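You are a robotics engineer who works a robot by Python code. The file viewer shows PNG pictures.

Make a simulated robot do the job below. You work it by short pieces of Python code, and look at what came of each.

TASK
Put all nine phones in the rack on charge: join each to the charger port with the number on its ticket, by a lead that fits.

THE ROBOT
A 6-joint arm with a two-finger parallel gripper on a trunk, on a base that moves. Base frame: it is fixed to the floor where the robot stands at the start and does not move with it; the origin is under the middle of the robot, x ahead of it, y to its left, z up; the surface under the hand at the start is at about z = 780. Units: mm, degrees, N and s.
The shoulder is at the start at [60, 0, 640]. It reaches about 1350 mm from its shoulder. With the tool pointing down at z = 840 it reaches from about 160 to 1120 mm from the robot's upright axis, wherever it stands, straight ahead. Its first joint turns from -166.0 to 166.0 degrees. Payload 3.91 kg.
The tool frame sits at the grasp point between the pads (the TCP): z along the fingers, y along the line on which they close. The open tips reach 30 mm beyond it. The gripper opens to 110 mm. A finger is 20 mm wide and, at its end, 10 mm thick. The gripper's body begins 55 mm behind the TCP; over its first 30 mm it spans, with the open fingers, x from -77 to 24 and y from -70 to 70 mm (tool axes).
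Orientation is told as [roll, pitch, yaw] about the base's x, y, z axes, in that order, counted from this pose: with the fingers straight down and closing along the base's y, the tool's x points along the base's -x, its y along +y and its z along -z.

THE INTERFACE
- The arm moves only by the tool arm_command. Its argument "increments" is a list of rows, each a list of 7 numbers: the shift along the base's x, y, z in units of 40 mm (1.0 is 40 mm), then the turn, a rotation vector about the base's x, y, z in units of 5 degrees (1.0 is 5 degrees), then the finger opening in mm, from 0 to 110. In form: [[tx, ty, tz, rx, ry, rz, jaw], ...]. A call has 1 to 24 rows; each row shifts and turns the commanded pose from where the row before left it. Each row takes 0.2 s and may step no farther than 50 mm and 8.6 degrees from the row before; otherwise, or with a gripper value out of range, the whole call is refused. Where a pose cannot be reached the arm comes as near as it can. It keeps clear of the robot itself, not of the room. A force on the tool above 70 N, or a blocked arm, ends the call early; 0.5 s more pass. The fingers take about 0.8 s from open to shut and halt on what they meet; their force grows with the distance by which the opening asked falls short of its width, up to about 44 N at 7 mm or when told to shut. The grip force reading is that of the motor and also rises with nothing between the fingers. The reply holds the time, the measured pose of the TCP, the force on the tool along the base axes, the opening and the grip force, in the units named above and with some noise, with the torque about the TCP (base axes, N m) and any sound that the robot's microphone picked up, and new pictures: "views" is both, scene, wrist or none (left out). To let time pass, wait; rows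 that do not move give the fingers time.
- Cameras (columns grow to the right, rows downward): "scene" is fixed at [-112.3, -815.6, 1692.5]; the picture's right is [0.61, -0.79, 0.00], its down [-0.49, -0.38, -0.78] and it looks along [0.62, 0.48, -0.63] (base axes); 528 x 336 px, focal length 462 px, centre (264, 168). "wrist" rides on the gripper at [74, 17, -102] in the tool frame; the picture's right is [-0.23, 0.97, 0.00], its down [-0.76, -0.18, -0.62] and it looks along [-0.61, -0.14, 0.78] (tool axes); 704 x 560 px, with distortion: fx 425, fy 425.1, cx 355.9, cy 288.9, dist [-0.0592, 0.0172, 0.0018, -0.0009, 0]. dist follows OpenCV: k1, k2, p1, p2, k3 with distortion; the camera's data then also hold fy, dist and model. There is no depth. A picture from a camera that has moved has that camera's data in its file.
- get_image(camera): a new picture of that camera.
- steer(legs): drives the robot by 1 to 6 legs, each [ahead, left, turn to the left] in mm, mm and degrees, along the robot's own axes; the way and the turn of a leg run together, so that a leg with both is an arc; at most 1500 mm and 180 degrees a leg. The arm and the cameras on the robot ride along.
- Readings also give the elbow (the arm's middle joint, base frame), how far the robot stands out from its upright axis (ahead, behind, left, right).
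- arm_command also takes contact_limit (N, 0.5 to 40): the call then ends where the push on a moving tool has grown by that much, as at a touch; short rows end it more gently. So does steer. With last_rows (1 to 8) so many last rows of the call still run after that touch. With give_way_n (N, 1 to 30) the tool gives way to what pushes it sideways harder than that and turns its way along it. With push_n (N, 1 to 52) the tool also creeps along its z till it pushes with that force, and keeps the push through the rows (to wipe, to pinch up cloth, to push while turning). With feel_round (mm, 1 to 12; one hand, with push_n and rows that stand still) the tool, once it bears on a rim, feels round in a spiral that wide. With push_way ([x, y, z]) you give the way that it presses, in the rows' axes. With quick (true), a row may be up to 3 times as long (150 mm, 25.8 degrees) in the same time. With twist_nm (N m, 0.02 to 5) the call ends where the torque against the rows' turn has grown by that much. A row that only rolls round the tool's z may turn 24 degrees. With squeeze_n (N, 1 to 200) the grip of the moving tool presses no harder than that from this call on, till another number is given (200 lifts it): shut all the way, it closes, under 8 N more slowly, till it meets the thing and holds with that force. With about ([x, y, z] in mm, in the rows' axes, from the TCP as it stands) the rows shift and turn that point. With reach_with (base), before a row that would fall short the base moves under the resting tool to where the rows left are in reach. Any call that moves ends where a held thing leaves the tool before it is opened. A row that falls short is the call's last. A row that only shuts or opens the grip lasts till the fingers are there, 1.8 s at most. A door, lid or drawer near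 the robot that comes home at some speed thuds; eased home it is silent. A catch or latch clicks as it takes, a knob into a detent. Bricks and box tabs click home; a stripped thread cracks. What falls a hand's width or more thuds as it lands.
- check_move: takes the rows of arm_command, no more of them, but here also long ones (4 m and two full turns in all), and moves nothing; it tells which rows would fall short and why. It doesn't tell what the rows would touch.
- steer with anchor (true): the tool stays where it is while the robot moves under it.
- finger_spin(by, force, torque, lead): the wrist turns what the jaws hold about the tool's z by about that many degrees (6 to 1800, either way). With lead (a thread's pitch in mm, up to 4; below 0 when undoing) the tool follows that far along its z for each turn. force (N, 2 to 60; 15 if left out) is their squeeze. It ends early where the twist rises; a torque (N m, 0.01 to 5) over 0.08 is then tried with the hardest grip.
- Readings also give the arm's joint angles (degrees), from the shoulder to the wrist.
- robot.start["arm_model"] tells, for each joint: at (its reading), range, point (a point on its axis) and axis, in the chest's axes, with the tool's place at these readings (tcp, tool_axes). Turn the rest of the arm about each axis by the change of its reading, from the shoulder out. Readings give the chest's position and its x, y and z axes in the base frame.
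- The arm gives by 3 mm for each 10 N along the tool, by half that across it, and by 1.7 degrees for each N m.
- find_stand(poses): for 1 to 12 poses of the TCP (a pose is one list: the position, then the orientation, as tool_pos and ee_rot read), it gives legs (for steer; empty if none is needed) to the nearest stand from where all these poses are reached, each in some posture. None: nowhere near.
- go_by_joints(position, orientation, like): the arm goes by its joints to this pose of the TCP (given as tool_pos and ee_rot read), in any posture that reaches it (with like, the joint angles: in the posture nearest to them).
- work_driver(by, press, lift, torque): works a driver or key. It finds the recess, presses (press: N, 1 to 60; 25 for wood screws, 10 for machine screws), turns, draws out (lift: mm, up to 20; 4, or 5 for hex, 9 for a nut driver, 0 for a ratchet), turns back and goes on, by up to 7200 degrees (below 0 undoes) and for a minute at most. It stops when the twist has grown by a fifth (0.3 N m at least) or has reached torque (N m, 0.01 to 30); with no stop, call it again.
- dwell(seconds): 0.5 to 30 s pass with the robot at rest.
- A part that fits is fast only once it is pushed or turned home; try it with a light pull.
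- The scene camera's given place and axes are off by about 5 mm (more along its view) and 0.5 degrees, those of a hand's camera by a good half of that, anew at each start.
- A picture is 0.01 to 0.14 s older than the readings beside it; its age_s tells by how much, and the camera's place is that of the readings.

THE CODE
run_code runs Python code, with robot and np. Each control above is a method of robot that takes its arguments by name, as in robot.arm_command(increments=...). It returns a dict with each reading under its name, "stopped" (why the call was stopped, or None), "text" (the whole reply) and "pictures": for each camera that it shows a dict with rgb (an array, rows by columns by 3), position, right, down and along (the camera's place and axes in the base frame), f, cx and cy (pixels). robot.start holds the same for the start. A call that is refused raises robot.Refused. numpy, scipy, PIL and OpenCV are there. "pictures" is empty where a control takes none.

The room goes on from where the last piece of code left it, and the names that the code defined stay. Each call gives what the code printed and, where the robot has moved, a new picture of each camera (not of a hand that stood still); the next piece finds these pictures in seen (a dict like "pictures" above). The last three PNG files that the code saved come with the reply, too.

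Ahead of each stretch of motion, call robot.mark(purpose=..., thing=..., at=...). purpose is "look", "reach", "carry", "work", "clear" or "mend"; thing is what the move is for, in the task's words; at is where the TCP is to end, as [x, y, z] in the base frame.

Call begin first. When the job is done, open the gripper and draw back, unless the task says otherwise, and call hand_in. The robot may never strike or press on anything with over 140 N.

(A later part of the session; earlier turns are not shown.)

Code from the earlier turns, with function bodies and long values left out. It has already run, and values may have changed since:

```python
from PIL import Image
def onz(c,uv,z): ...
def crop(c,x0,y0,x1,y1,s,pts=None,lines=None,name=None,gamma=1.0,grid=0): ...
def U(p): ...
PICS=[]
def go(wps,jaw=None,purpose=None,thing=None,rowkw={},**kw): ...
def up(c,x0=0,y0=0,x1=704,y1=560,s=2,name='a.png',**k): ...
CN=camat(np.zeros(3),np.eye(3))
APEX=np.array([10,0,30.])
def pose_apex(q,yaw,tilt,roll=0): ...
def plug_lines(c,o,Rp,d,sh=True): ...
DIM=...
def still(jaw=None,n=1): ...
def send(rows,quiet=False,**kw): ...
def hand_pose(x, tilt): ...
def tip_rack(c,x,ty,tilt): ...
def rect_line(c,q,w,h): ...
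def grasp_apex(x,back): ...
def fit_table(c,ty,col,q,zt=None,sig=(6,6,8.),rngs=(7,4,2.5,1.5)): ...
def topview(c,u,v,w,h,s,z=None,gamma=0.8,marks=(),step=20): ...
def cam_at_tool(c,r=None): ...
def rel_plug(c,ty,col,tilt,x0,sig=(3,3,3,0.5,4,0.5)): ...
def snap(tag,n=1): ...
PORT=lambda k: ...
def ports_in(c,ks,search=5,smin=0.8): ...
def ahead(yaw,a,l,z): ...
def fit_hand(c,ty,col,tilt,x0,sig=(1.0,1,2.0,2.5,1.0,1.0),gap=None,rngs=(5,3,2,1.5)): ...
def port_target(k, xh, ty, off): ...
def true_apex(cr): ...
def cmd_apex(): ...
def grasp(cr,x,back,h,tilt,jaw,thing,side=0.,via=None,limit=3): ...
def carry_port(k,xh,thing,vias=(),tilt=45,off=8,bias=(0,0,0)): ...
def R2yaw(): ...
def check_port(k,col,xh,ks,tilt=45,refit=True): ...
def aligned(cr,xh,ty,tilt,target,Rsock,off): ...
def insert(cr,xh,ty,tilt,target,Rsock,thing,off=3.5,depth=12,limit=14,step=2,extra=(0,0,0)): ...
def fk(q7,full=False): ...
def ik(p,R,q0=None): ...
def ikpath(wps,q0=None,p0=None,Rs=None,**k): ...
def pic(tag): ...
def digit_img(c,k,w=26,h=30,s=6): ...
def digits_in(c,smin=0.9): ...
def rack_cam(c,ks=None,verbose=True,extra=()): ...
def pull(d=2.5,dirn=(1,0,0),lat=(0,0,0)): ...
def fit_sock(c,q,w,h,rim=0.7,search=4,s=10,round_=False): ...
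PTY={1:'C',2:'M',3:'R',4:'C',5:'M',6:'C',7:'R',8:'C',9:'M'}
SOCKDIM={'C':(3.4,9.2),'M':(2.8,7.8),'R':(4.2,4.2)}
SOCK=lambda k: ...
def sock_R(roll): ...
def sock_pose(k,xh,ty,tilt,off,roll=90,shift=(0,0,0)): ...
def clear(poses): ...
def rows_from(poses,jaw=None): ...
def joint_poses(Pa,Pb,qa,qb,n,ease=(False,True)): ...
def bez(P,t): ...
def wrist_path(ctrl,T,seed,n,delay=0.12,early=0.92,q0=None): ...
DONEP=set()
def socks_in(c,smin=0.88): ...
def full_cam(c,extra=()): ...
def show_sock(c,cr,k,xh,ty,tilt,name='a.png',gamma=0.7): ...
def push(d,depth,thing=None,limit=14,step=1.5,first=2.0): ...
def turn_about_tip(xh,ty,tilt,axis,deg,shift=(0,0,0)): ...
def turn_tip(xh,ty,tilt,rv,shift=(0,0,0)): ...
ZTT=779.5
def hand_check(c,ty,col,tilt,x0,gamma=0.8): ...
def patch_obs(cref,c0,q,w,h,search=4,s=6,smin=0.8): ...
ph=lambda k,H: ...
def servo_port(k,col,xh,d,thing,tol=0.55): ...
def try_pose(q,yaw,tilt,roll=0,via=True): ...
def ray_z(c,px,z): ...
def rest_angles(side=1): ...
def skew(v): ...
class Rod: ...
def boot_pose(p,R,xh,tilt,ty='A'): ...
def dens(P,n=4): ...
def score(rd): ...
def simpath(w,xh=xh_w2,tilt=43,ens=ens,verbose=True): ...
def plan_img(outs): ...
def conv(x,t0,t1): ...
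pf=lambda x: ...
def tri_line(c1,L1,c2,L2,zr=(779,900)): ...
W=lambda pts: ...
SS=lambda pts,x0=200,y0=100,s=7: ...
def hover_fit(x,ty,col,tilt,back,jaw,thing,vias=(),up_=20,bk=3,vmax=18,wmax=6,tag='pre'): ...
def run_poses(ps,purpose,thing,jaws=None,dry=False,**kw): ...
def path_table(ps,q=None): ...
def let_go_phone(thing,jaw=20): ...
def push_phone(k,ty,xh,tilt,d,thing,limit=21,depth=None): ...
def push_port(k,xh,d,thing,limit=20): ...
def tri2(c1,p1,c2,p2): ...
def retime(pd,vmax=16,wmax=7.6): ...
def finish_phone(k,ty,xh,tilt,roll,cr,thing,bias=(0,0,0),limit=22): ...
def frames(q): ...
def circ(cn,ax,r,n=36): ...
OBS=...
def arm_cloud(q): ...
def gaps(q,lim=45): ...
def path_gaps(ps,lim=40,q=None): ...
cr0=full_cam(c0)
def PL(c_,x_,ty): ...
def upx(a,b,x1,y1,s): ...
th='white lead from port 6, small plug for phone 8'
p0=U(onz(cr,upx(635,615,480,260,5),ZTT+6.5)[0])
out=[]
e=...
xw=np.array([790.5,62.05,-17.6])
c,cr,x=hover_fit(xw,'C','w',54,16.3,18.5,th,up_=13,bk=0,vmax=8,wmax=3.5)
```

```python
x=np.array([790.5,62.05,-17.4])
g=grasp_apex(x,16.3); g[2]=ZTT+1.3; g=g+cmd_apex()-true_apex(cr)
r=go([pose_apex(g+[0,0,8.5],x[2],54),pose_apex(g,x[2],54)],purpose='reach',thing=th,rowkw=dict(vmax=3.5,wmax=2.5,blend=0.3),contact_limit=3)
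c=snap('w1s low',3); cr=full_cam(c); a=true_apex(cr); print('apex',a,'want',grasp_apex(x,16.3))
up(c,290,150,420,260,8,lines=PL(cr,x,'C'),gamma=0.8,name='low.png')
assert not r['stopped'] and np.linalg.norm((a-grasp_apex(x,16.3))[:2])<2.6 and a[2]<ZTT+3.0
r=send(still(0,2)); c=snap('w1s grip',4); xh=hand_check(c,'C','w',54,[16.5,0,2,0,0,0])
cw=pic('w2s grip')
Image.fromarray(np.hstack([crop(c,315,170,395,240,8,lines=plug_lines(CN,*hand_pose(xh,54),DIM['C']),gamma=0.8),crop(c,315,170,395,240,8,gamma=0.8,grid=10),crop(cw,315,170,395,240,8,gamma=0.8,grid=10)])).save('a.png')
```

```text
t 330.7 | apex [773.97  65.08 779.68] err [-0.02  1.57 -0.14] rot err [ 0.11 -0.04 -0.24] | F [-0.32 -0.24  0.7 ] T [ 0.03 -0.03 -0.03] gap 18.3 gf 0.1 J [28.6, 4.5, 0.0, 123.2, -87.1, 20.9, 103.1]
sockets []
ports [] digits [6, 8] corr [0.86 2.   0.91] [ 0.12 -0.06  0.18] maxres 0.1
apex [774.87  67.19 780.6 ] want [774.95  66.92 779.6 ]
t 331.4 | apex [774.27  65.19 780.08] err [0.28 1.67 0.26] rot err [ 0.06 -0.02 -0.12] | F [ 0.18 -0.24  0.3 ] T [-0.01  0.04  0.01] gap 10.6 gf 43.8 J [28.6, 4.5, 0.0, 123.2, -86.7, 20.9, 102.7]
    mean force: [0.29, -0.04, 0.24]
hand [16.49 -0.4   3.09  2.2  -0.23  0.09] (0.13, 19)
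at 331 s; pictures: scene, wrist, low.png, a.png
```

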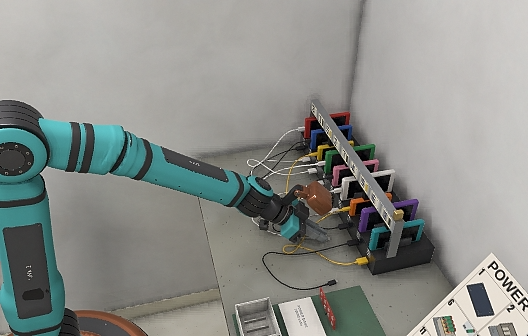

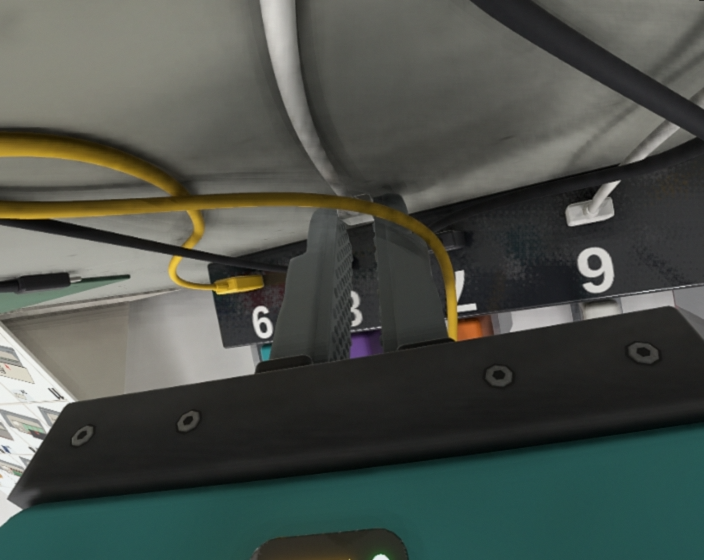

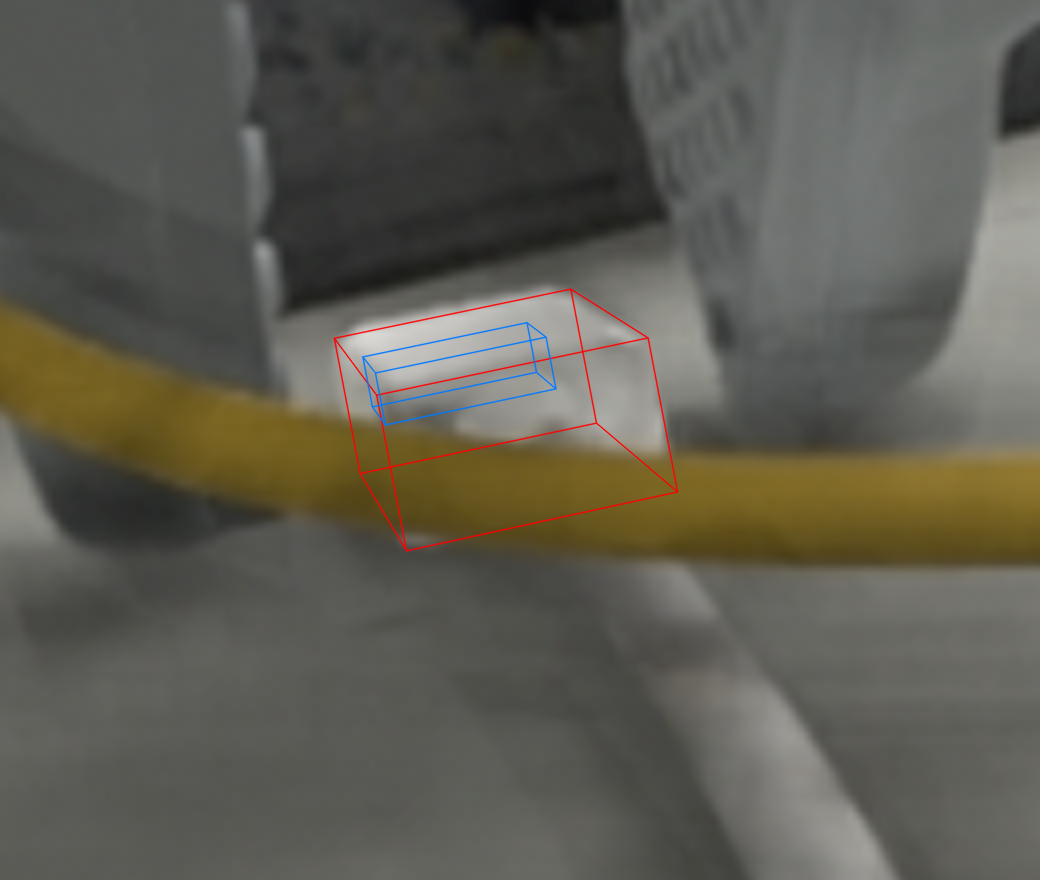

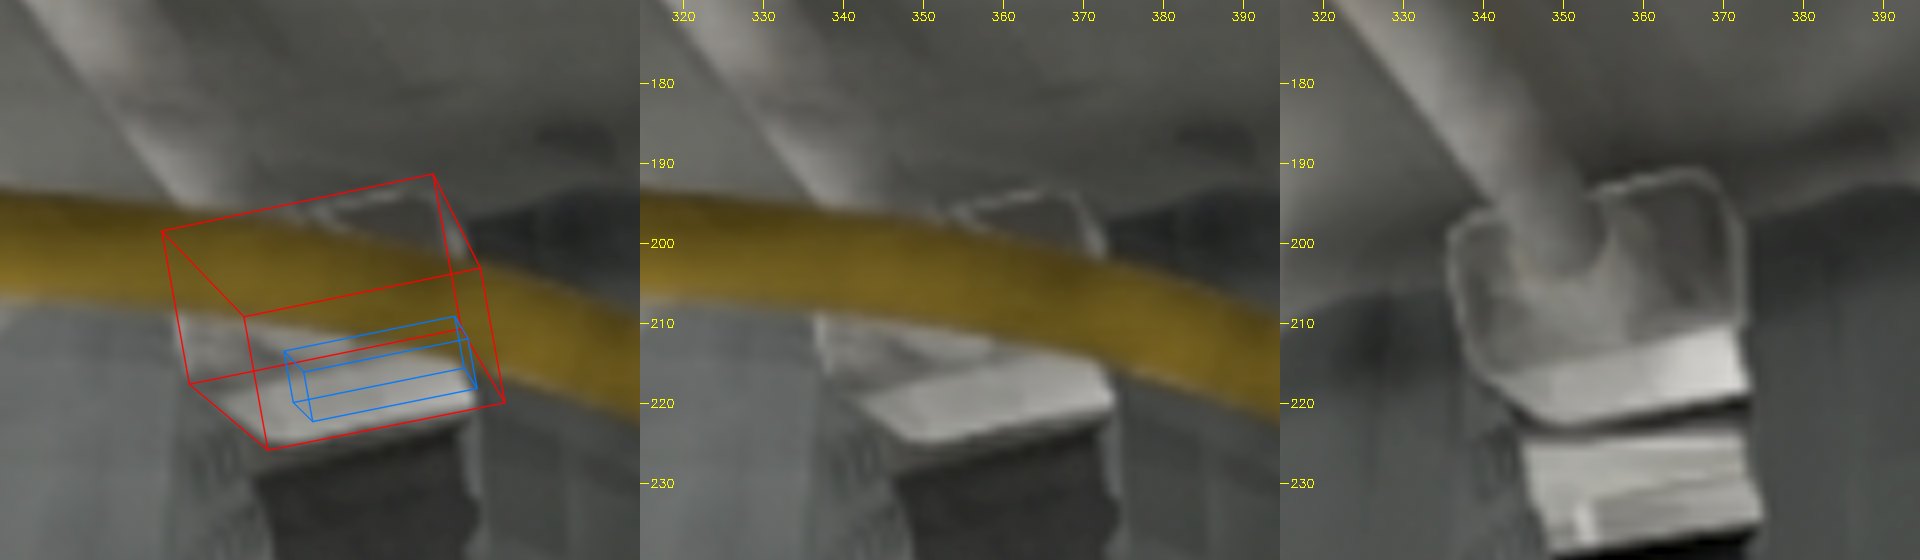

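```python
import inspect
xh=np.array([16.7,-0.15,3.05,0.7,0,0])
T=sock_pose(8,xh,'C',54,13)
print('end apex',U(T[0]+T[1]@APEX),'now',cmd_apex(),SOCK(8))
print(OBS if 'OBS' in globals() else None)
for ctrl in ([[775,66,850],[790,30,915]],[[772,66,870],[795,35,925]],[[770,64,880],[800,25,900]]):
    pd=wrist_path([np.array(c_,float) for c_ in ctrl],T,[52,12,0,120,-62,-65,130],80,delay=0.17,early=0.9)
    ps=retime(pd,16,8.0); print(len(ps)); path_gaps(ps)
    print(np.array([U(p+R@APEX) for p,R in ps]).round(0)[::2].tolist())
Image.fromarray(seen['wrist']['rgb']).save('a.png') if 'wrist' in seen else None
```

```text
end apex [817.98  20.24 874.25] now [773.99  63.53 779.82] [854.3  17.2 874.1]
{'sign': ([699, -207, 779], [704, -110, 823.5]), 'bin': ([505, -240, 779], [579, -109, 827.5]), 'plate': ([598, -230, 779], [680, -111, 794]), 'base': ([854, -92, 779], [1010, 500, 837]), 'table': ([480, -900, 700], [1040, 502, 779.5])}
from [ 28.67   4.9  123.07 -87.46  20.74 103.24] to [ 52.75  12.49 119.81 -62.21 -62.88 130.88]
18
{'j5-bin': (14.4, 16), 'j5-plate': (21.8, 17), 'flange-sign': (16.7, 17), 'j5-table': (36.3, 17), 'fing-base': (29.8, 17), 'brown-base': (39.4, 17)}
[[774.0, 64.0, 784.0], [775.0, 63.0, 808.0], [778.0, 58.0, 834.0], [781.0, 53.0, 852.0], [785.0, 47.0, 867.0], [790.0, 41.0, 878.0], [796.0, 35.0, 885.0], [804.0, 28.0, 887.0], [815.0, 21.0, 878.0]]
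from [ 28.67   4.9  123.07 -87.46  20.74 103.24] to [ 52.75  12.49 119.81 -62.21 -62.88 130.88]
18
{'j5-bin': (14.4, 17), 'j5-plate': (21.8, 17), 'flange-sign': (16.7, 17), 'j5-table': (36.3, 17), 'fing-base': (29.8, 17), 'brown-base': (39.4, 17)}
[[774.0, 64.0, 785.0], [774.0, 63.0, 810.0], [777.0, 60.0, 839.0], [781.0, 55.0, 861.0], [785.0, 50.0, 877.0], [791.0, 44.0, 888.0], [798.0, 37.0, 893.0], [806.0, 29.0, 891.0], [816.0, 22.0, 878.0]]
from [ 28.67   4.9  123.07 -87.46  20.74 103.24] to [ 52.75  12.49 119.81 -62.21 -62.88 130.88]
18
{'j5-bin': (14.3, 16), 'j5-plate': (21.8, 17), 'flange-sign': (16.7, 17), 'j5-table': (36.3, 17), 'fing-base': (29.8, 17), 'brown-base': (39.4, 17)}
[[774.0, 64.0, 785.0], [774.0, 62.0, 809.0], [776.0, 58.0, 838.0], [781.0, 52.0, 858.0], [786.0, 46.0, 871.0], [792.0, 40.0, 879.0], [798.0, 33.0, 884.0], [806.0, 27.0, 884.0], [815.0, 21.0, 878.0]]
at 331 s; pictures: a.png
```

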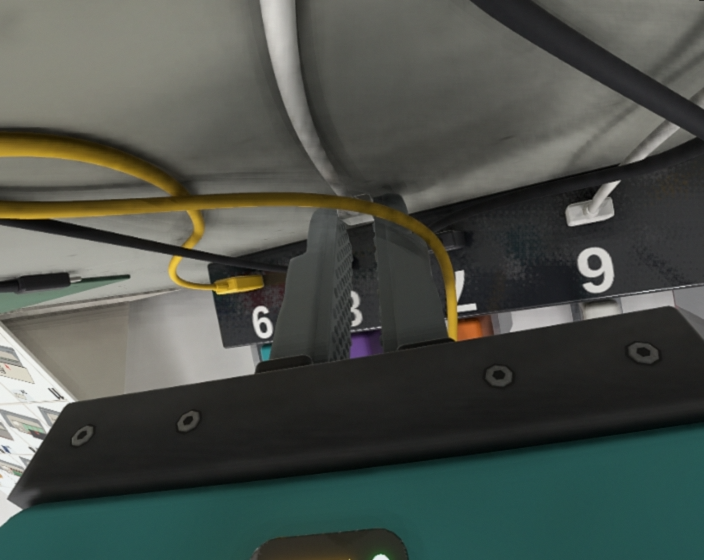

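```python
pd=wrist_path([np.array([772,66,870.]),np.array([795,35,920.])],T,[52,12,0,120,-62,-65,130],80,delay=0.17,early=0.9)
ps=retime(pd,16,8.0)
r=run_poses(ps,'carry',th)
c=snap('P8 stand',4); cr=full_cam(c); show_sock(c,cr,8,xh,'C',54)
```

```text
from [ 28.67   4.9  123.07 -87.46  20.74 103.24] to [ 52.75  12.49 119.81 -62.21 -62.88 130.88]
max step 15.6 7.8 18
max u, max v, min z: {'body': (770, 145, 822), 'brown': (830, 115, 838), 'cam': (683, 146, 785), 'block': (780, 104, 858), 'fing': (830, 103, 785), 'wrist': (723, 168, 824)}
t 335.5 | apex [816.44  20.79 874.35] err [-1.4   0.46  0.05] rot err [ 0.06 -0.08  0.3 ] | F [-0.54  0.72 -0.2 ] T [ 0.01 -0.02 -0.01] gap 10.6 gf 44.0 J [52.8, 12.1, 0.0, 120.1, -62.3, -63.2, 131.0]
sockets []
ports [] digits [8] corr [0.1  0.29 0.37] [ 0.02 -0.02  0.01] maxres 0.02
to go [14.43 -1.04 -0.53] axis [1. 0. 0.]
at 335 s; pictures: scene, wrist, a.png
```

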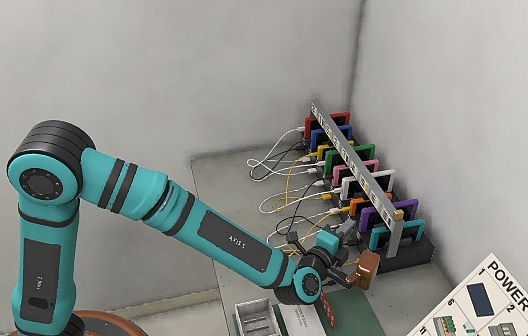

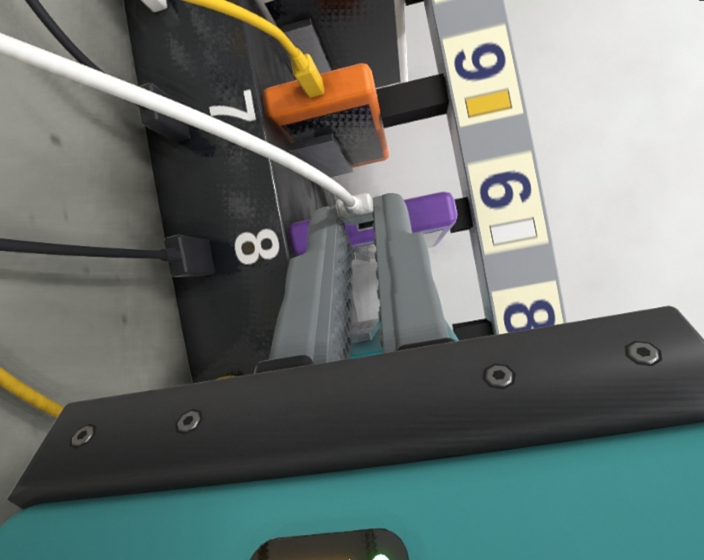

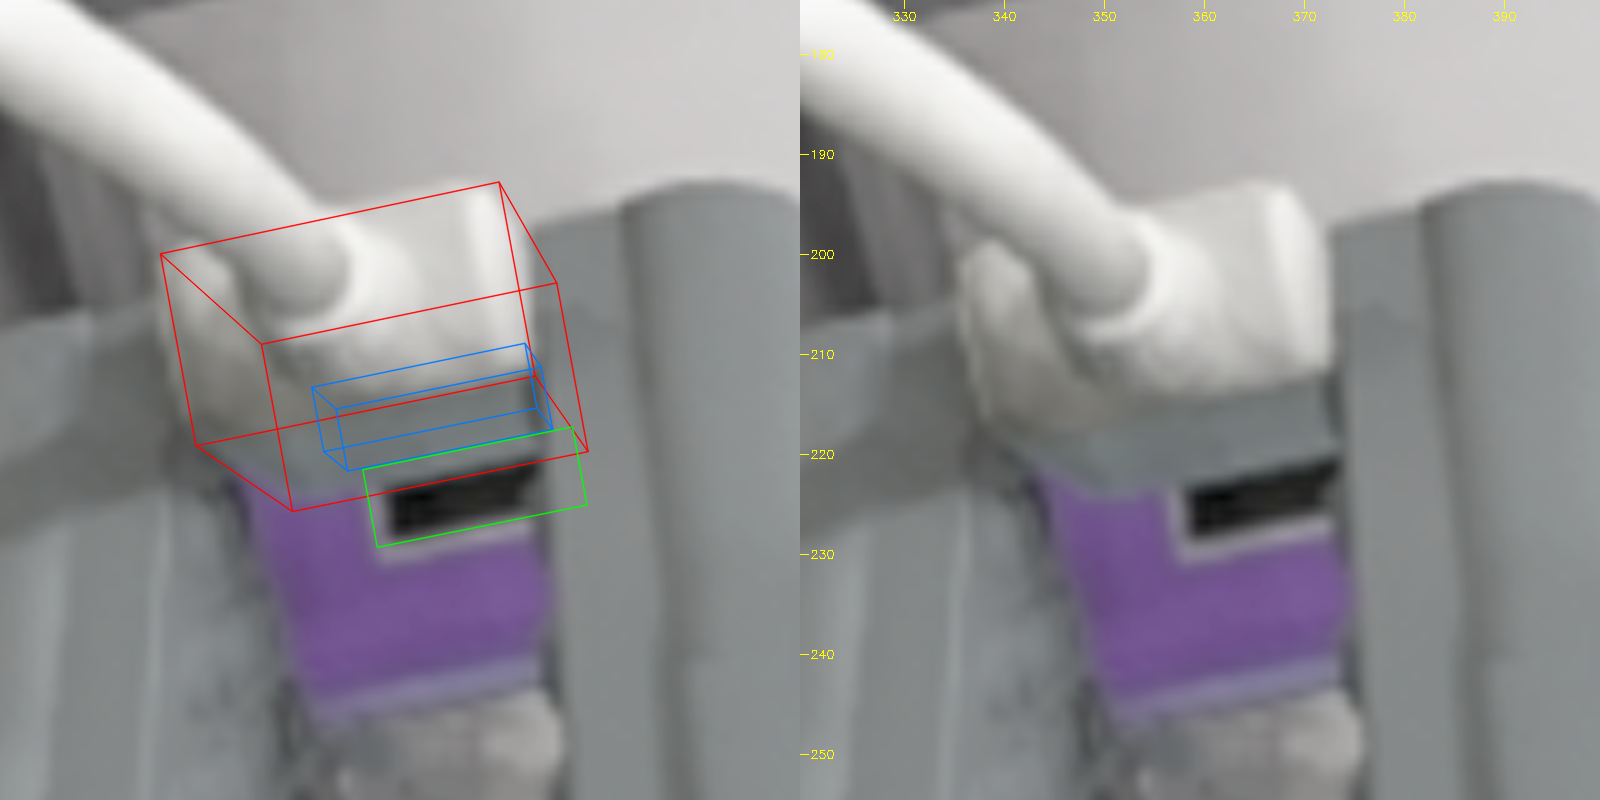

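```python
print(SOCKDIM,PTY,DIM)
xh2=hand_check(c,'C','w',54,xh)
```

```text
{'C': (3.4, 9.2), 'M': (2.8, 7.8), 'R': (4.2, 4.2)} {1: 'C', 2: 'M', 3: 'R', 4: 'C', 5: 'M', 6: 'C', 7: 'R', 8: 'C', 9: 'M'} {'A': {'L': 25.3, 'W': 15.5, 'H': 7.6, 'sl': 8.2, 'sw': 12, 'sh': 4.5}, 'C': {'L': 21.3, 'W': 11.5, 'H': 6.5, 'sl': 6.6, 'sw': 8.3, 'sh': 2.5}, 'M': {'L': 19.2, 'W': 10.5, 'H': 6.5, 'sl': 5.5, 'sw': 6.9, 'sh': 1.9}, 'R': {'L': 22, 'W': 7.5, 'H': 7.5, 'sl': 8.5, 'sw': 3.5, 'sh': 3.5}}
hand [16.7  -0.47  3.    1.96  0.   -0.18] (0.07, 20)
at 335 s; pictures: a.png
```

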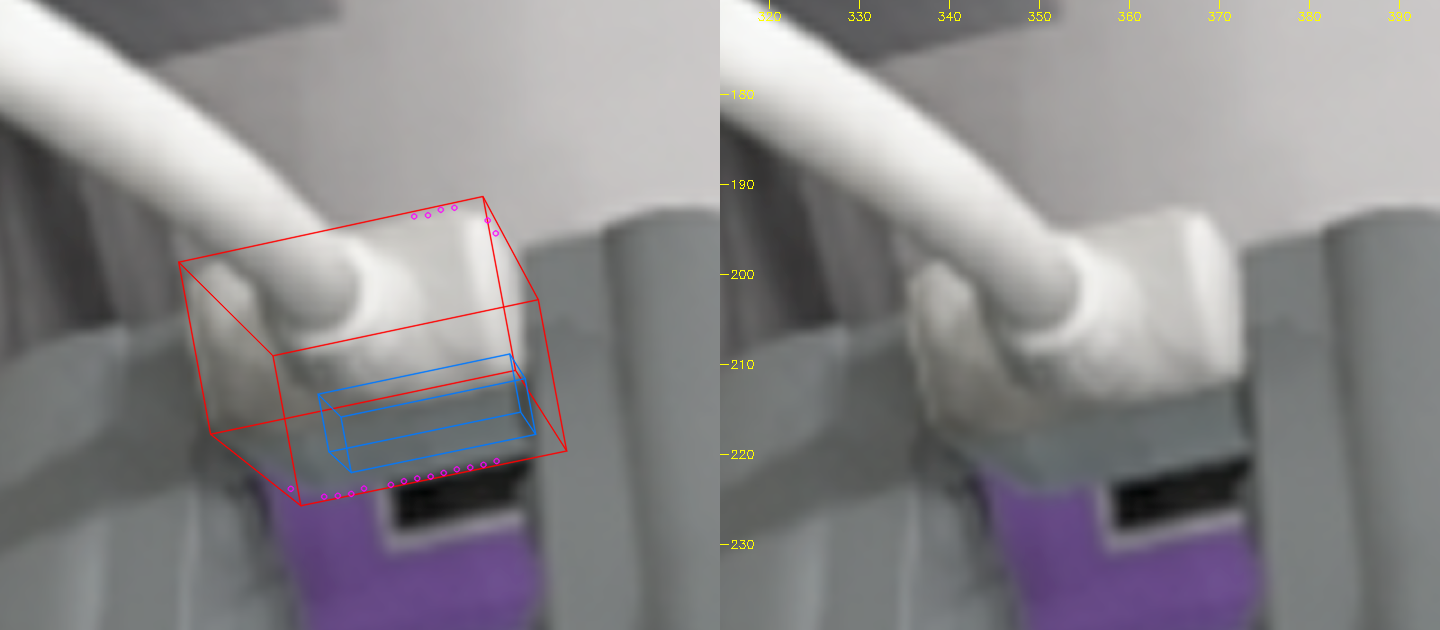

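```python
outs=[]
DP=DONEP.copy()
for i,k in [(91,6),(92,6),(119,8)]:
    ci=PICS[i]; cri=rack_cam(ci,ks=[]); w,h=SOCKDIM['C']
    outs.append(crop(ci,330,185,390,245,9,lines=[(rect_line(cri,SOCK(k),w,h),(0,255,0))],gamma=0.7))
    print(SOCK(k)-tip_rack(cri,xh,'C',54)[0])
Image.fromarray(np.hstack(outs)).save('a.png')
```

```text
ports [] digits [6] corr [0.07 0.57 0.4 ] [ 0.03 -0.02  0.03] maxres 0.04
[17.95 -0.   -0.47]
ports [] digits [6] corr [-0.04  0.48  0.09] [ 0.02 -0.    0.02] maxres 0.03
[7.7  0.02 0.86]
ports [] digits [8] corr [0.1  0.29 0.37] [ 0.02 -0.02  0.01] maxres 0.02
[14.43 -1.04 -0.53]
at 335 s; pictures: a.png
```

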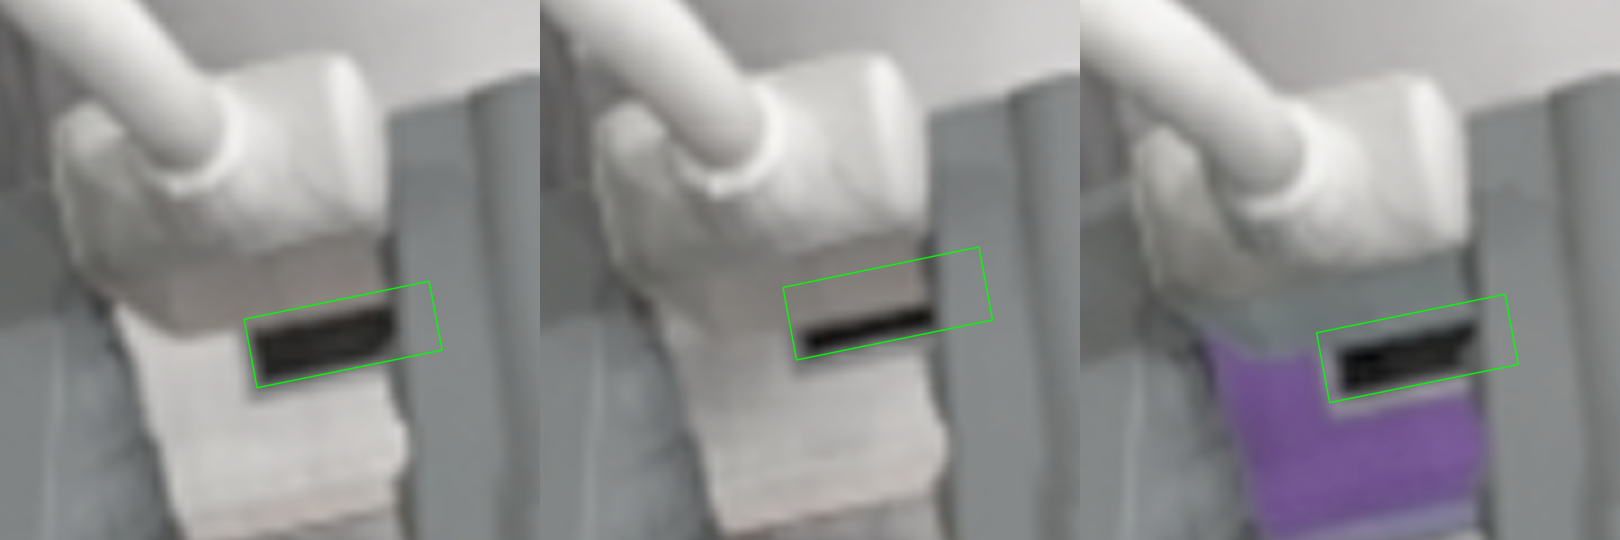

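```python
ok,c,cr=finish_phone(8,'C',xh,54,90,cr,th,bias=(0,0,0.3)); print(ok)
```

```text
t 336.5 | apex [827.42  20.71 874.18] err [0.65 1.39 0.18] rot err [-0.08 -0.06  0.3 ] | F [ 1.14 -0.51 -0.8 ] T [ 0.01 -0.    0.  ] gap 10.6 gf 44.4 J [52.7, 12.8, 0.0, 119.0, -62.4, -62.8, 131.2]
sockets []
ports [] digits [8] corr [ 0.02 -0.43 -0.11] [-0.02  0.   -0.02] maxres 0.03
to go [ 3.52 -0.22  0.16] axis [ 1. -0.  0.]
t 339.8 | apex [835.91  19.19 875.36] err [0.   0.03 0.72] rot err [ 0.18 -0.24  0.6 ] | F [-3.36 -0.54  2.2 ] T [ 0.08 -0.06  0.05] gap 10.6 gf 44.2 J [52.6, 13.8, 0.0, 117.7, -62.7, -63.2, 131.7]
    heard: snap | stopped in row 13: the force on the tool changed by as much as was asked; the commanded pose now lies on the row's line, as far along as the tool got
moved [ 8.49 -1.52  1.17]
sockets []
ports [] digits [8] corr [-0.11  0.26 -0.16] [0.01 0.01 0.01] maxres 0.01
True to go [-4.85  0.46 -1.03]
t 340.6 | apex [836.45  19.2  874.92] err [3.18 0.28 0.03] rot err [ 0.2 -0.1 -0.2] | F [ 5.33 -1.73 -0.8 ] T [-0.04  0.05 -0.21] gap 10.6 gf 43.7 J [52.4, 13.4, 0.0, 118.1, -61.9, -62.5, 131.3]
    mean force: [2.7, -4.23, -0.1]
pull moved [ 0.54  0.01 -0.43]
held True
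True
at 341 s; pictures: scene, wrist, a.png
```

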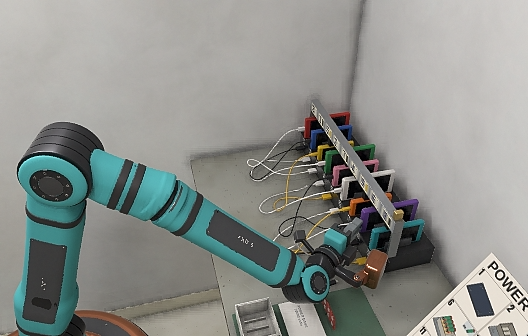

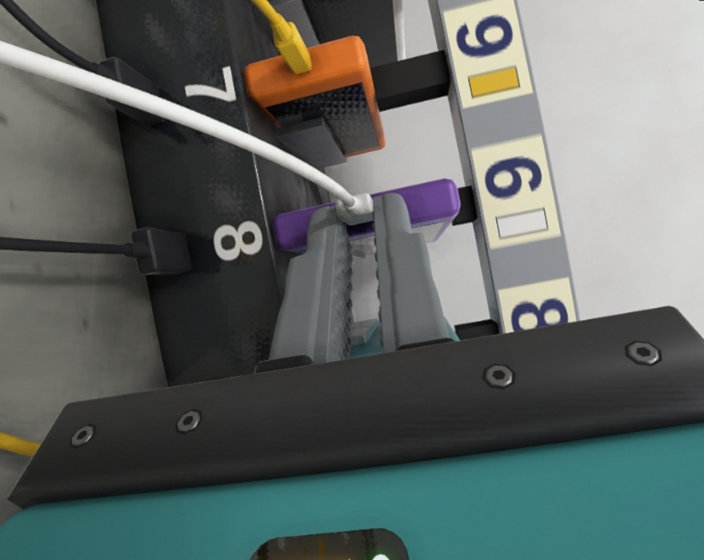

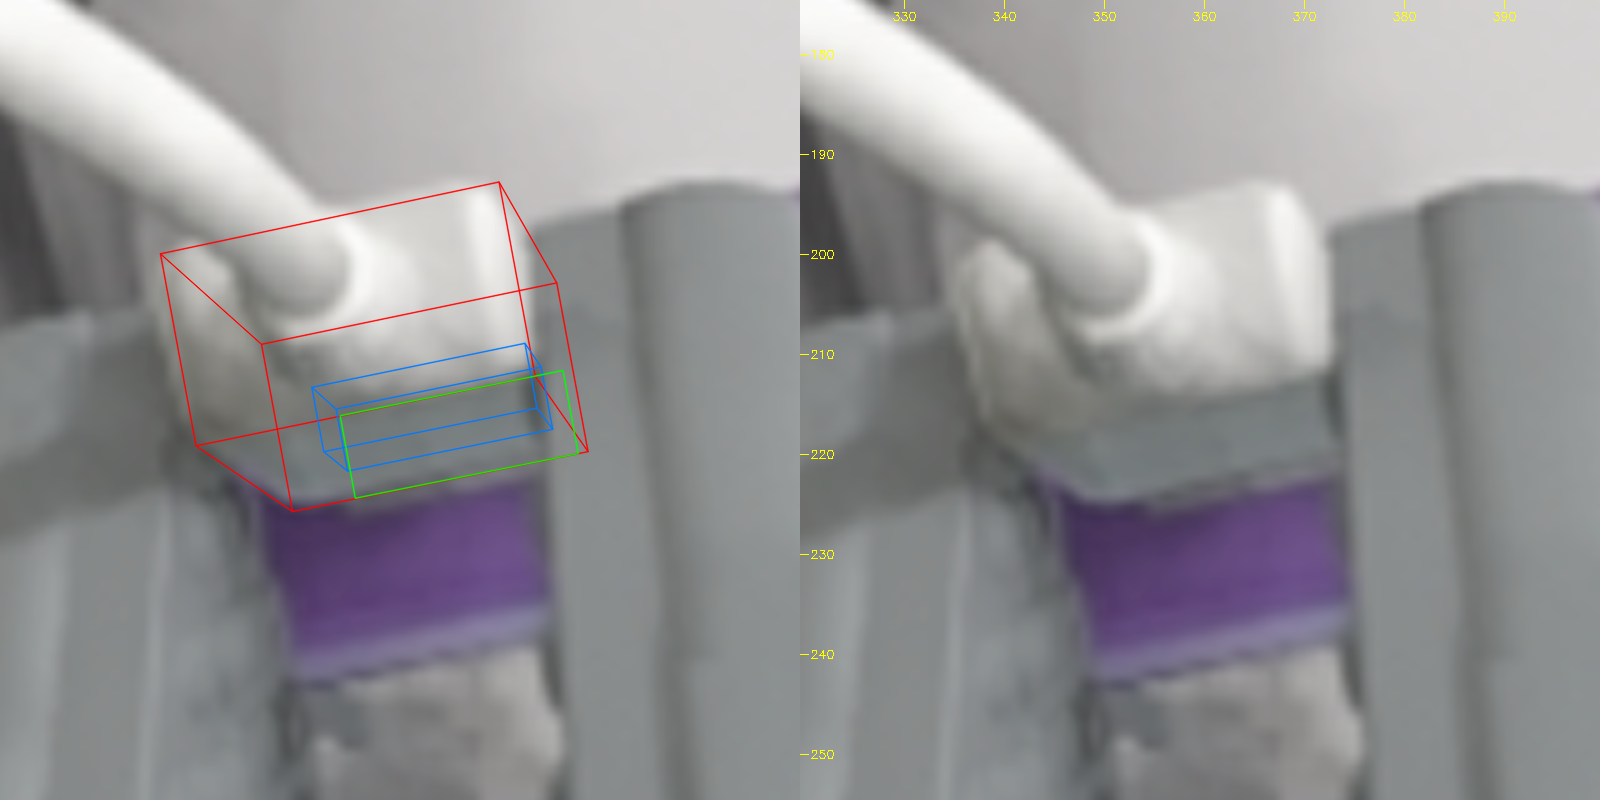

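```python
DONEP.add(8)
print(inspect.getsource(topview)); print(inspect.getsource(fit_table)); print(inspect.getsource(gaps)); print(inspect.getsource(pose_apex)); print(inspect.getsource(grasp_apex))
print(PL)
Image.fromarray(np.hstack([PICS[115]['rgb'],PICS[114]['rgb']])).save('a.png')
```

```text
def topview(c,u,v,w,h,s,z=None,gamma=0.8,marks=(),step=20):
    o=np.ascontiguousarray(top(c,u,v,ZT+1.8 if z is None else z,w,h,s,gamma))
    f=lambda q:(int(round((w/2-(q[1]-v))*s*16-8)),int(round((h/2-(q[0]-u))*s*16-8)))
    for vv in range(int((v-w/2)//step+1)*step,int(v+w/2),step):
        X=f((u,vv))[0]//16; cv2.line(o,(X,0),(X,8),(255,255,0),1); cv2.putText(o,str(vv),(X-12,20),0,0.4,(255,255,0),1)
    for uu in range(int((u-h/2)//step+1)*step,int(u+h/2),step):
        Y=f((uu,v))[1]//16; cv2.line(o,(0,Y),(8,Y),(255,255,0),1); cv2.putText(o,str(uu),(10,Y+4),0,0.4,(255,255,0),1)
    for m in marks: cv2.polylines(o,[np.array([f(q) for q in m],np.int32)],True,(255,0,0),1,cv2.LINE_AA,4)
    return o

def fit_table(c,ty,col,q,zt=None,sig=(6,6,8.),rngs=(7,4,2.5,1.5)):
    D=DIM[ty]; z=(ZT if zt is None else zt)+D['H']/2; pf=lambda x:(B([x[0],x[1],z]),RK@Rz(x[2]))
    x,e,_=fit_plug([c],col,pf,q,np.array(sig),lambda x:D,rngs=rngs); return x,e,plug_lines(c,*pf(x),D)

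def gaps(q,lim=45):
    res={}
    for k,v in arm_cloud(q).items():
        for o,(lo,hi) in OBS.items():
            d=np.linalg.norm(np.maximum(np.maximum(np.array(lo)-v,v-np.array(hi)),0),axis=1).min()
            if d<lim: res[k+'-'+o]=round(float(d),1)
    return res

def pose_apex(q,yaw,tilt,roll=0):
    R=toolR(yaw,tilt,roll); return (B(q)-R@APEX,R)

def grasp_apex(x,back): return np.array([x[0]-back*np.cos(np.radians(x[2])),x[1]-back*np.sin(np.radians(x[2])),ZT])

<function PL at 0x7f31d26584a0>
at 341 s; pictures: a.png
```

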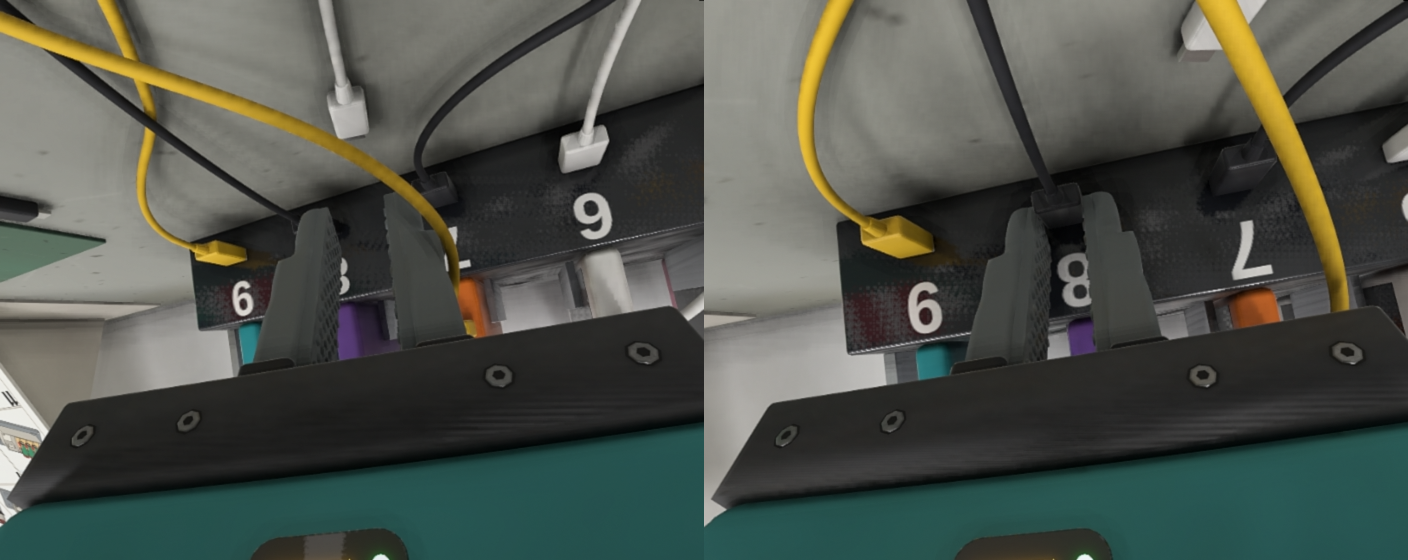

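```python
outs=[]
for i in (115,118,110):
    ci=PICS[i]; cri=rack_cam(ci,ks=[])
    try:
        x_,e,L=fit_table(cri,'M','k',np.array([756,-79,3.]),zt=ZTT); print(i,x_,e)
    except Exception as ex: print(i,ex); L=[]
    outs.append(topview(cri,730,-70,130,160,4,z=ZTT+3.2))
outs.append(topview(cr0,730,-70,130,160,4,z=ZTT+3.2))
Image.fromarray(np.hstack(outs)).save('a.png')
for yaw in (-5,0,5):
  for tilt in (54,):
    g=grasp_apex([756,-79,yaw],15.8); g[2]=ZTT+1.3
    p,R=pose_apex(g,yaw,tilt); q=ik(p,R,np.array([28.6,4.5,0,123.2,-86.7,20.9,102.7])); print(yaw,q.round(1),gaps(q,40))
```

```text
ports [] digits [6, 9] corr [1.28 1.69 0.45] [ 0.13 -0.05  0.15] maxres 0.09
115 [759.22 -76.4    5.38] (0.11, 50)
ports [] digits [6, 9] corr [0.9  1.79 0.72] [ 0.2  -0.05  0.23] maxres 0.12
118 [760.44 -71.93  12.23] (0.6, 65)
ports [] digits [7, 8, 9] corr [1.6  0.93 1.19] [ 0.08 -0.12 -0.03] maxres 0.27
110 [757.45 -76.23   2.73] (0.16, 60)
-5 [ 48.1   1.4   0.  127.  -64.1  -5.3  60.5] {'flange-bin': 39.3, 'body-sign': 29.0, 'body-plate': 25.4, 'body-table': 39.9, 'cam-table': 2.6, 'fing-sign': 33.8, 'fing-table': 1.3}
0 [ 50.    1.7   0.  126.7 -80.5 -10.4  72.8] {'flange-bin': 33.6, 'body-sign': 26.6, 'body-plate': 25.4, 'body-table': 39.9, 'cam-bin': 32.0, 'cam-plate': 35.5, 'cam-table': 2.6, 'fing-sign': 30.2, 'fing-plate': 38.6, 'fing-table': 1.3}
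5 [ 51.8   2.1   0.  126.2 -87.5 -15.8  75.6] {'flange-bin': 29.9, 'flange-plate': 38.5, 'body-sign': 22.8, 'body-plate': 25.4, 'body-table': 39.9, 'cam-bin': 15.6, 'cam-plate': 21.8, 'cam-table': 2.6, 'fing-sign': 26.6, 'fing-plate': 37.0, 'fing-table': 1.3}
at 341 s; pictures: none, as the robot has not moved
```

```python
Image.fromarray(np.hstack([outs[0],outs[2],outs[3]])).save('b.png')
```

```text
at 341 s; pictures: b.png
```

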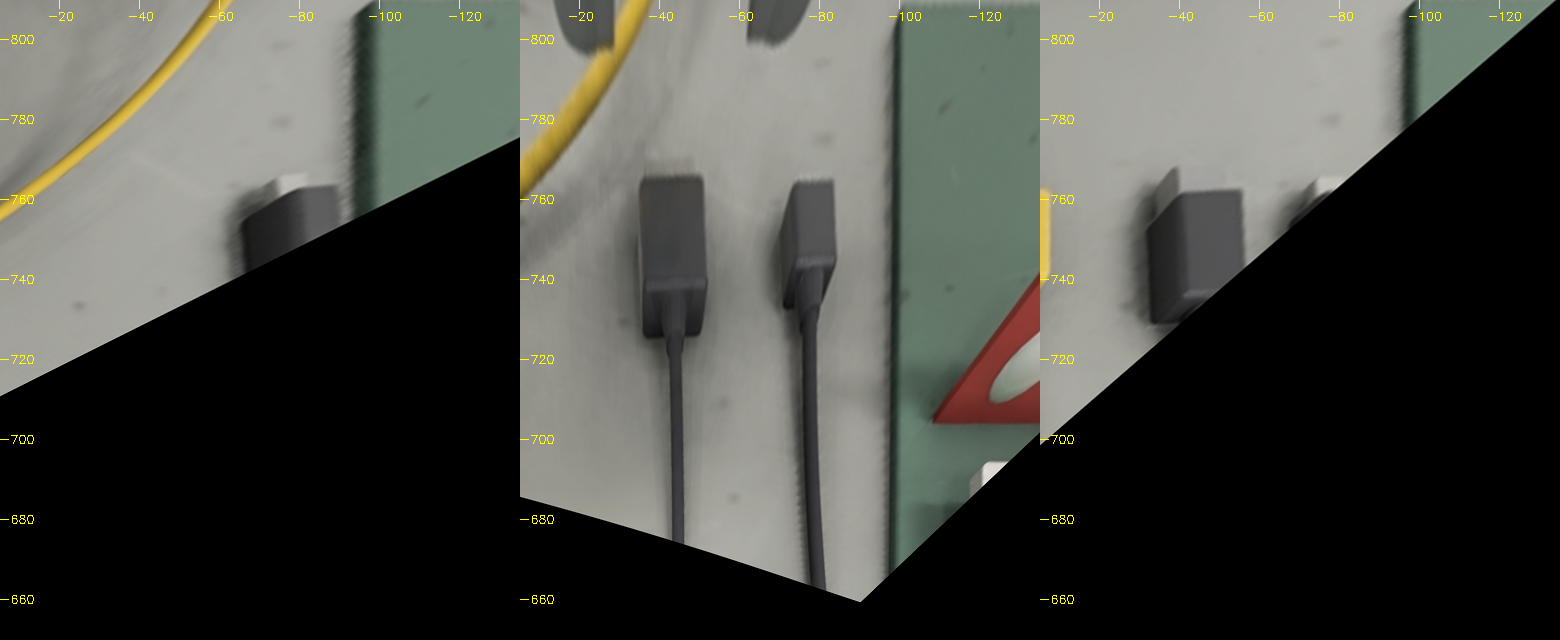

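```python
xk=np.array([758.,-76.3,3.])
g=grasp_apex(xk,15.8); g[2]=ZTT+1.5
Th=pose_apex(g+ahead(xk[2],-3,0,20),xk[2],54)
for ctrl in ([[800,0,895],[735,-70,905]],[[805,0,905],[745,-70,900]],[[805,5,900],[750,-60,890]]):
    pd=wrist_path([np.array(c_,float) for c_ in ctrl],Th,[51,2,0,126,-85,-14,75],80,delay=0.12,early=0.78)
    ps=retime(pd,17,8.0); print(len(ps)); path_gaps(ps)
    print(np.array([U(p+R@APEX) for p,R in ps]).round(0)[::2].tolist())
```

```text
from [ 52.48  13.68 118.06 -62.24 -62.45 131.33] to [ 50.83   0.6  125.44 -94.68 -13.43  84.87]
19
{'j5-sign': (33.0, 0), 'j5-bin': (19.3, 1), 'j5-plate': (24.2, 0), 'j5-table': (38.7, 0), 'flange-sign': (16.5, 0), 'brown-base': (33.0, 0), 'fing-base': (23.7, 0), 'body-sign': (33.9, 3), 'cam-bin': (24.7, 18), 'cam-plate': (32.6, 18), 'fing-sign': (38.4, 17)}
[[829.0, 17.0, 877.0], [813.0, 5.0, 884.0], [799.0, -8.0, 887.0], [786.0, -19.0, 888.0], [775.0, -31.0, 885.0], [764.0, -42.0, 880.0], [753.0, -54.0, 870.0], [743.0, -68.0, 847.0], [739.0, -76.0, 817.0], [739.0, -77.0, 801.0]]
from [ 52.48  13.68 118.06 -62.24 -62.45 131.33] to [ 50.83   0.6  125.44 -94.68 -13.43  84.87]
19
{'j5-sign': (32.8, 0), 'j5-bin': (21.8, 1), 'j5-plate': (24.9, 0), 'j5-table': (39.4, 0), 'flange-sign': (16.9, 0), 'brown-base': (32.5, 0), 'fing-base': (24.2, 0), 'body-sign': (37.0, 18), 'cam-bin': (24.7, 18), 'cam-plate': (32.6, 18), 'fing-sign': (38.4, 18)}
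[[830.0, 17.0, 878.0], [816.0, 5.0, 887.0], [803.0, -8.0, 891.0], [791.0, -19.0, 891.0], [780.0, -31.0, 888.0], [770.0, -42.0, 881.0], [759.0, -55.0, 869.0], [747.0, -68.0, 847.0], [741.0, -75.0, 817.0], [739.0, -77.0, 801.0]]
from [ 52.48  13.68 118.06 -62.24 -62.45 131.33] to [ 50.83   0.6  125.44 -94.68 -13.43  84.87]
19
{'j5-sign': (32.9, 0), 'j5-bin': (20.9, 1), 'j5-plate': (24.7, 0), 'j5-table': (39.2, 0), 'flange-sign': (16.9, 0), 'brown-base': (32.5, 0), 'fing-base': (24.1, 0), 'body-sign': (37.0, 18), 'cam-bin': (24.7, 18), 'cam-plate': (32.6, 18), 'fing-sign': (38.4, 18)}
[[830.0, 17.0, 878.0], [815.0, 7.0, 885.0], [803.0, -4.0, 887.0], [792.0, -15.0, 886.0], [782.0, -25.0, 882.0], [772.0, -37.0, 875.0], [761.0, -49.0, 864.0], [750.0, -63.0, 844.0], [742.0, -74.0, 816.0], [739.0, -77.0, 801.0]]
at 341 s; pictures: none, as the robot has not moved
```

```python
r=let_go_phone(th,19)
th='black lead from port 8, small plug for phone 9'
pd=wrist_path([np.array([805,0,882.]),np.array([748,-62,912.])],Th,[51,2,0,126,-85,-14,75],80,delay=0.14,early=0.8)
ps=retime(pd,17,8.0); bg=path_gaps(ps); print(np.array([U(p+R@APEX) for p,R in ps]).round(0)[:5].tolist())
assert min(v[0] for v in bg.values())>11
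jw=[19]*8+[16.5]*(len(ps)-8)
r=run_poses(ps,'reach',th,jaws=jw)
c=snap('k0s pre',4); cr=full_cam(c)
xk2,e,L=fit_table(cr,'M','k',xk,zt=ZTT); print('plug',xk2,e,'apex',true_apex(cr),'cmd',cmd_apex())
up(c,270,90,450,250,6,lines=L,gamma=0.8)
```

```text
from [ 52.45  13.8  117.89 -62.23 -62.4  131.36] to [ 50.83   0.6  125.44 -94.68 -13.43  84.87]
{'j5-sign': (31.5, 0), 'j5-bin': (18.7, 1), 'j5-plate': (23.3, 0), 'j5-table': (37.8, 0), 'flange-sign': (15.2, 0), 'brown-base': (32.0, 0), 'fing-base': (22.1, 0), 'body-sign': (31.2, 3), 'cam-bin': (24.7, 18), 'cam-plate': (32.6, 18), 'fing-sign': (38.4, 18)}
[[831.0, 16.0, 876.0], [823.0, 10.0, 878.0], [815.0, 4.0, 880.0], [808.0, -3.0, 882.0], [802.0, -8.0, 883.0]]
max step 16.2 7.6 19
max u, max v, min z: {'body': (782, -10, 824), 'brown': (842, -27, 840), 'cam': (696, 15, 802), 'block': (792, -51, 860), 'fing': (843, 16, 801), 'wrist': (735, -24, 826)}
t 345.6 | apex [739.64 -76.01 801.68] err [0.42 1.14 0.68] rot err [0.12 0.01 0.26] | F [ 0.44 -0.42  1.2 ] T [ 0.01 -0.03 -0.02] gap 16.8 gf 0.0 J [50.8, 0.3, 0.0, 125.6, -94.8, -13.7, 85.0]
sockets []
ports [] digits [7, 8] corr [0.36 0.41 0.28] [ 0.02 -0.03 -0.04] maxres 0.22
plug [759.84 -76.75   6.58] (0.29, 47) apex [740.01 -75.6  801.97] cmd [739.23 -77.28 801.  ]
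at 346 s; pictures: scene, wrist, a.png
```

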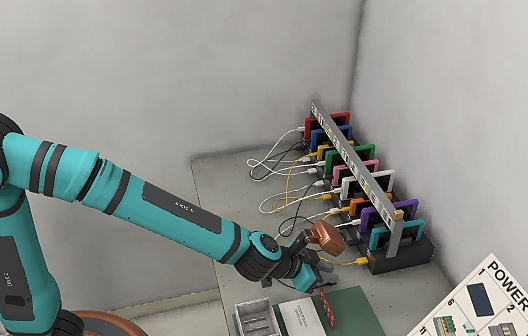

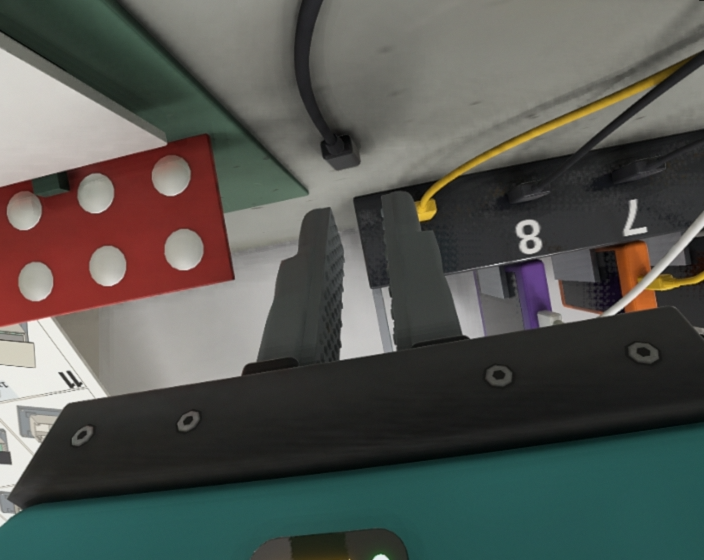

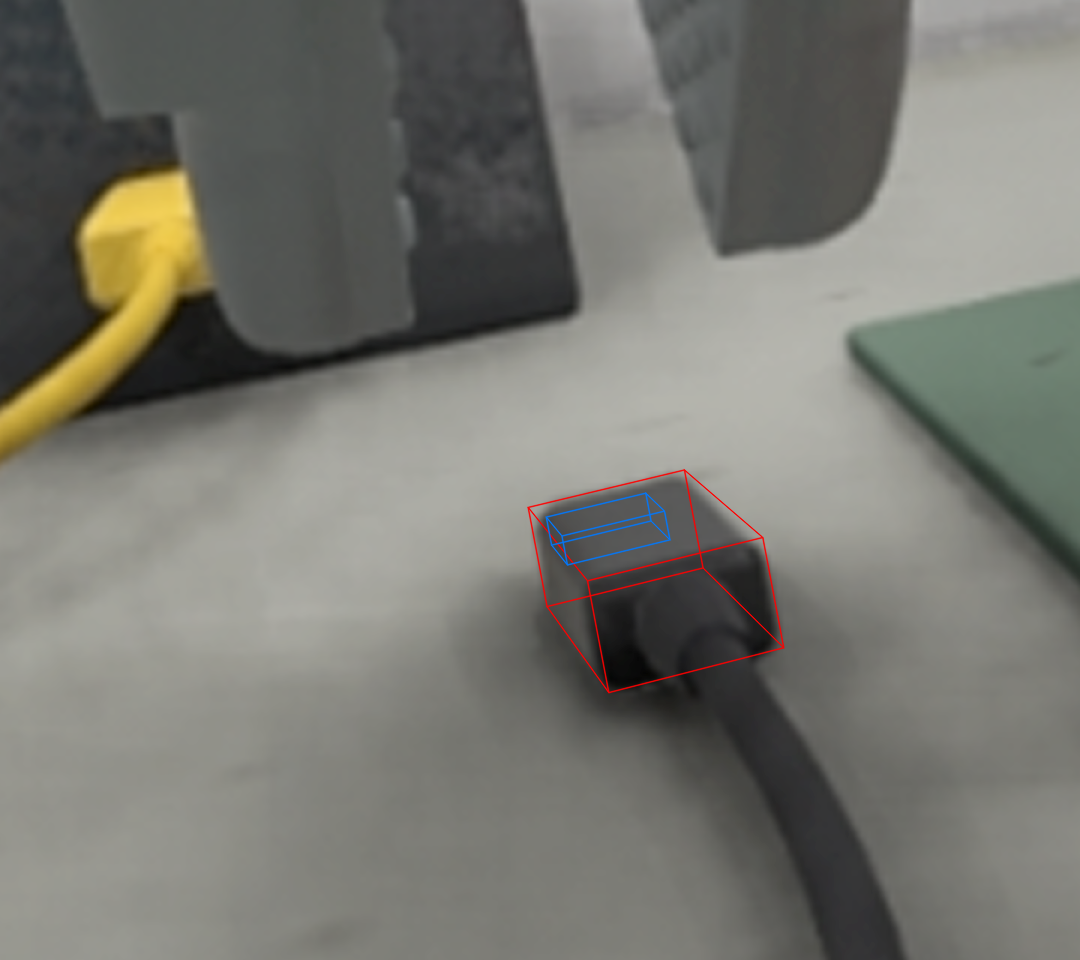

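```python
xg=xk2.copy(); xg[2]=5.0
g=grasp_apex(xk2,15.8); g[2]=ZTT+1.3
xg[:2]=g[:2]+15.8*np.array([np.cos(np.radians(5)),np.sin(np.radians(5))])
p,R=pose_apex(g,5,54); q=ik(p,R,np.array([51,2,0,126,-85,-14,75.])); G=gaps(q,40); print(G)
assert G.get('cam-bin',99)>10
r=grasp(cr,xg,15.8,1.3,54,16.5,th)
c=snap('k0s low',4); cr=full_cam(c)
xk3,e,L=fit_table(cr,'M','k',xk2,zt=ZTT,sig=(2,2,3.)); print('plug',xk3,e,'apex',true_apex(cr),'want',g,'cmd',cmd_apex())
up(c,300,150,410,250,9,lines=L,gamma=0.6)
```

```text
{'flange-bin': 32.4, 'flange-plate': 38.9, 'body-sign': 19.8, 'body-plate': 25.4, 'body-table': 39.9, 'cam-bin': 17.4, 'cam-plate': 22.0, 'cam-table': 2.6, 'fing-sign': 23.3, 'fing-plate': 37.3, 'fing-table': 1.3, 'block-sign': 39.7}
t 347.3 | apex [744.47 -79.34 780.11] err [1.2  0.85 0.35] rot err [-0.02  0.2   0.2 ] | F [ 0.2 -0.6 -0.5] T [0.01 0.02 0.  ] gap 16.8 gf 0.2 J [51.7, 2.2, 0.0, 126.0, -88.3, -15.8, 76.4]
sockets []
ports [] digits [7, 8] corr [0.17 0.35 0.22] [ 0.03 -0.02 -0.01] maxres 0.14
plug [761.7  -76.65   6.82] (0.31, 44) apex [744.64 -78.97 780.34] want [744.15 -78.56 780.8 ] cmd [743.36 -80.25 779.83]
at 347 s; pictures: scene, wrist, a.png
```

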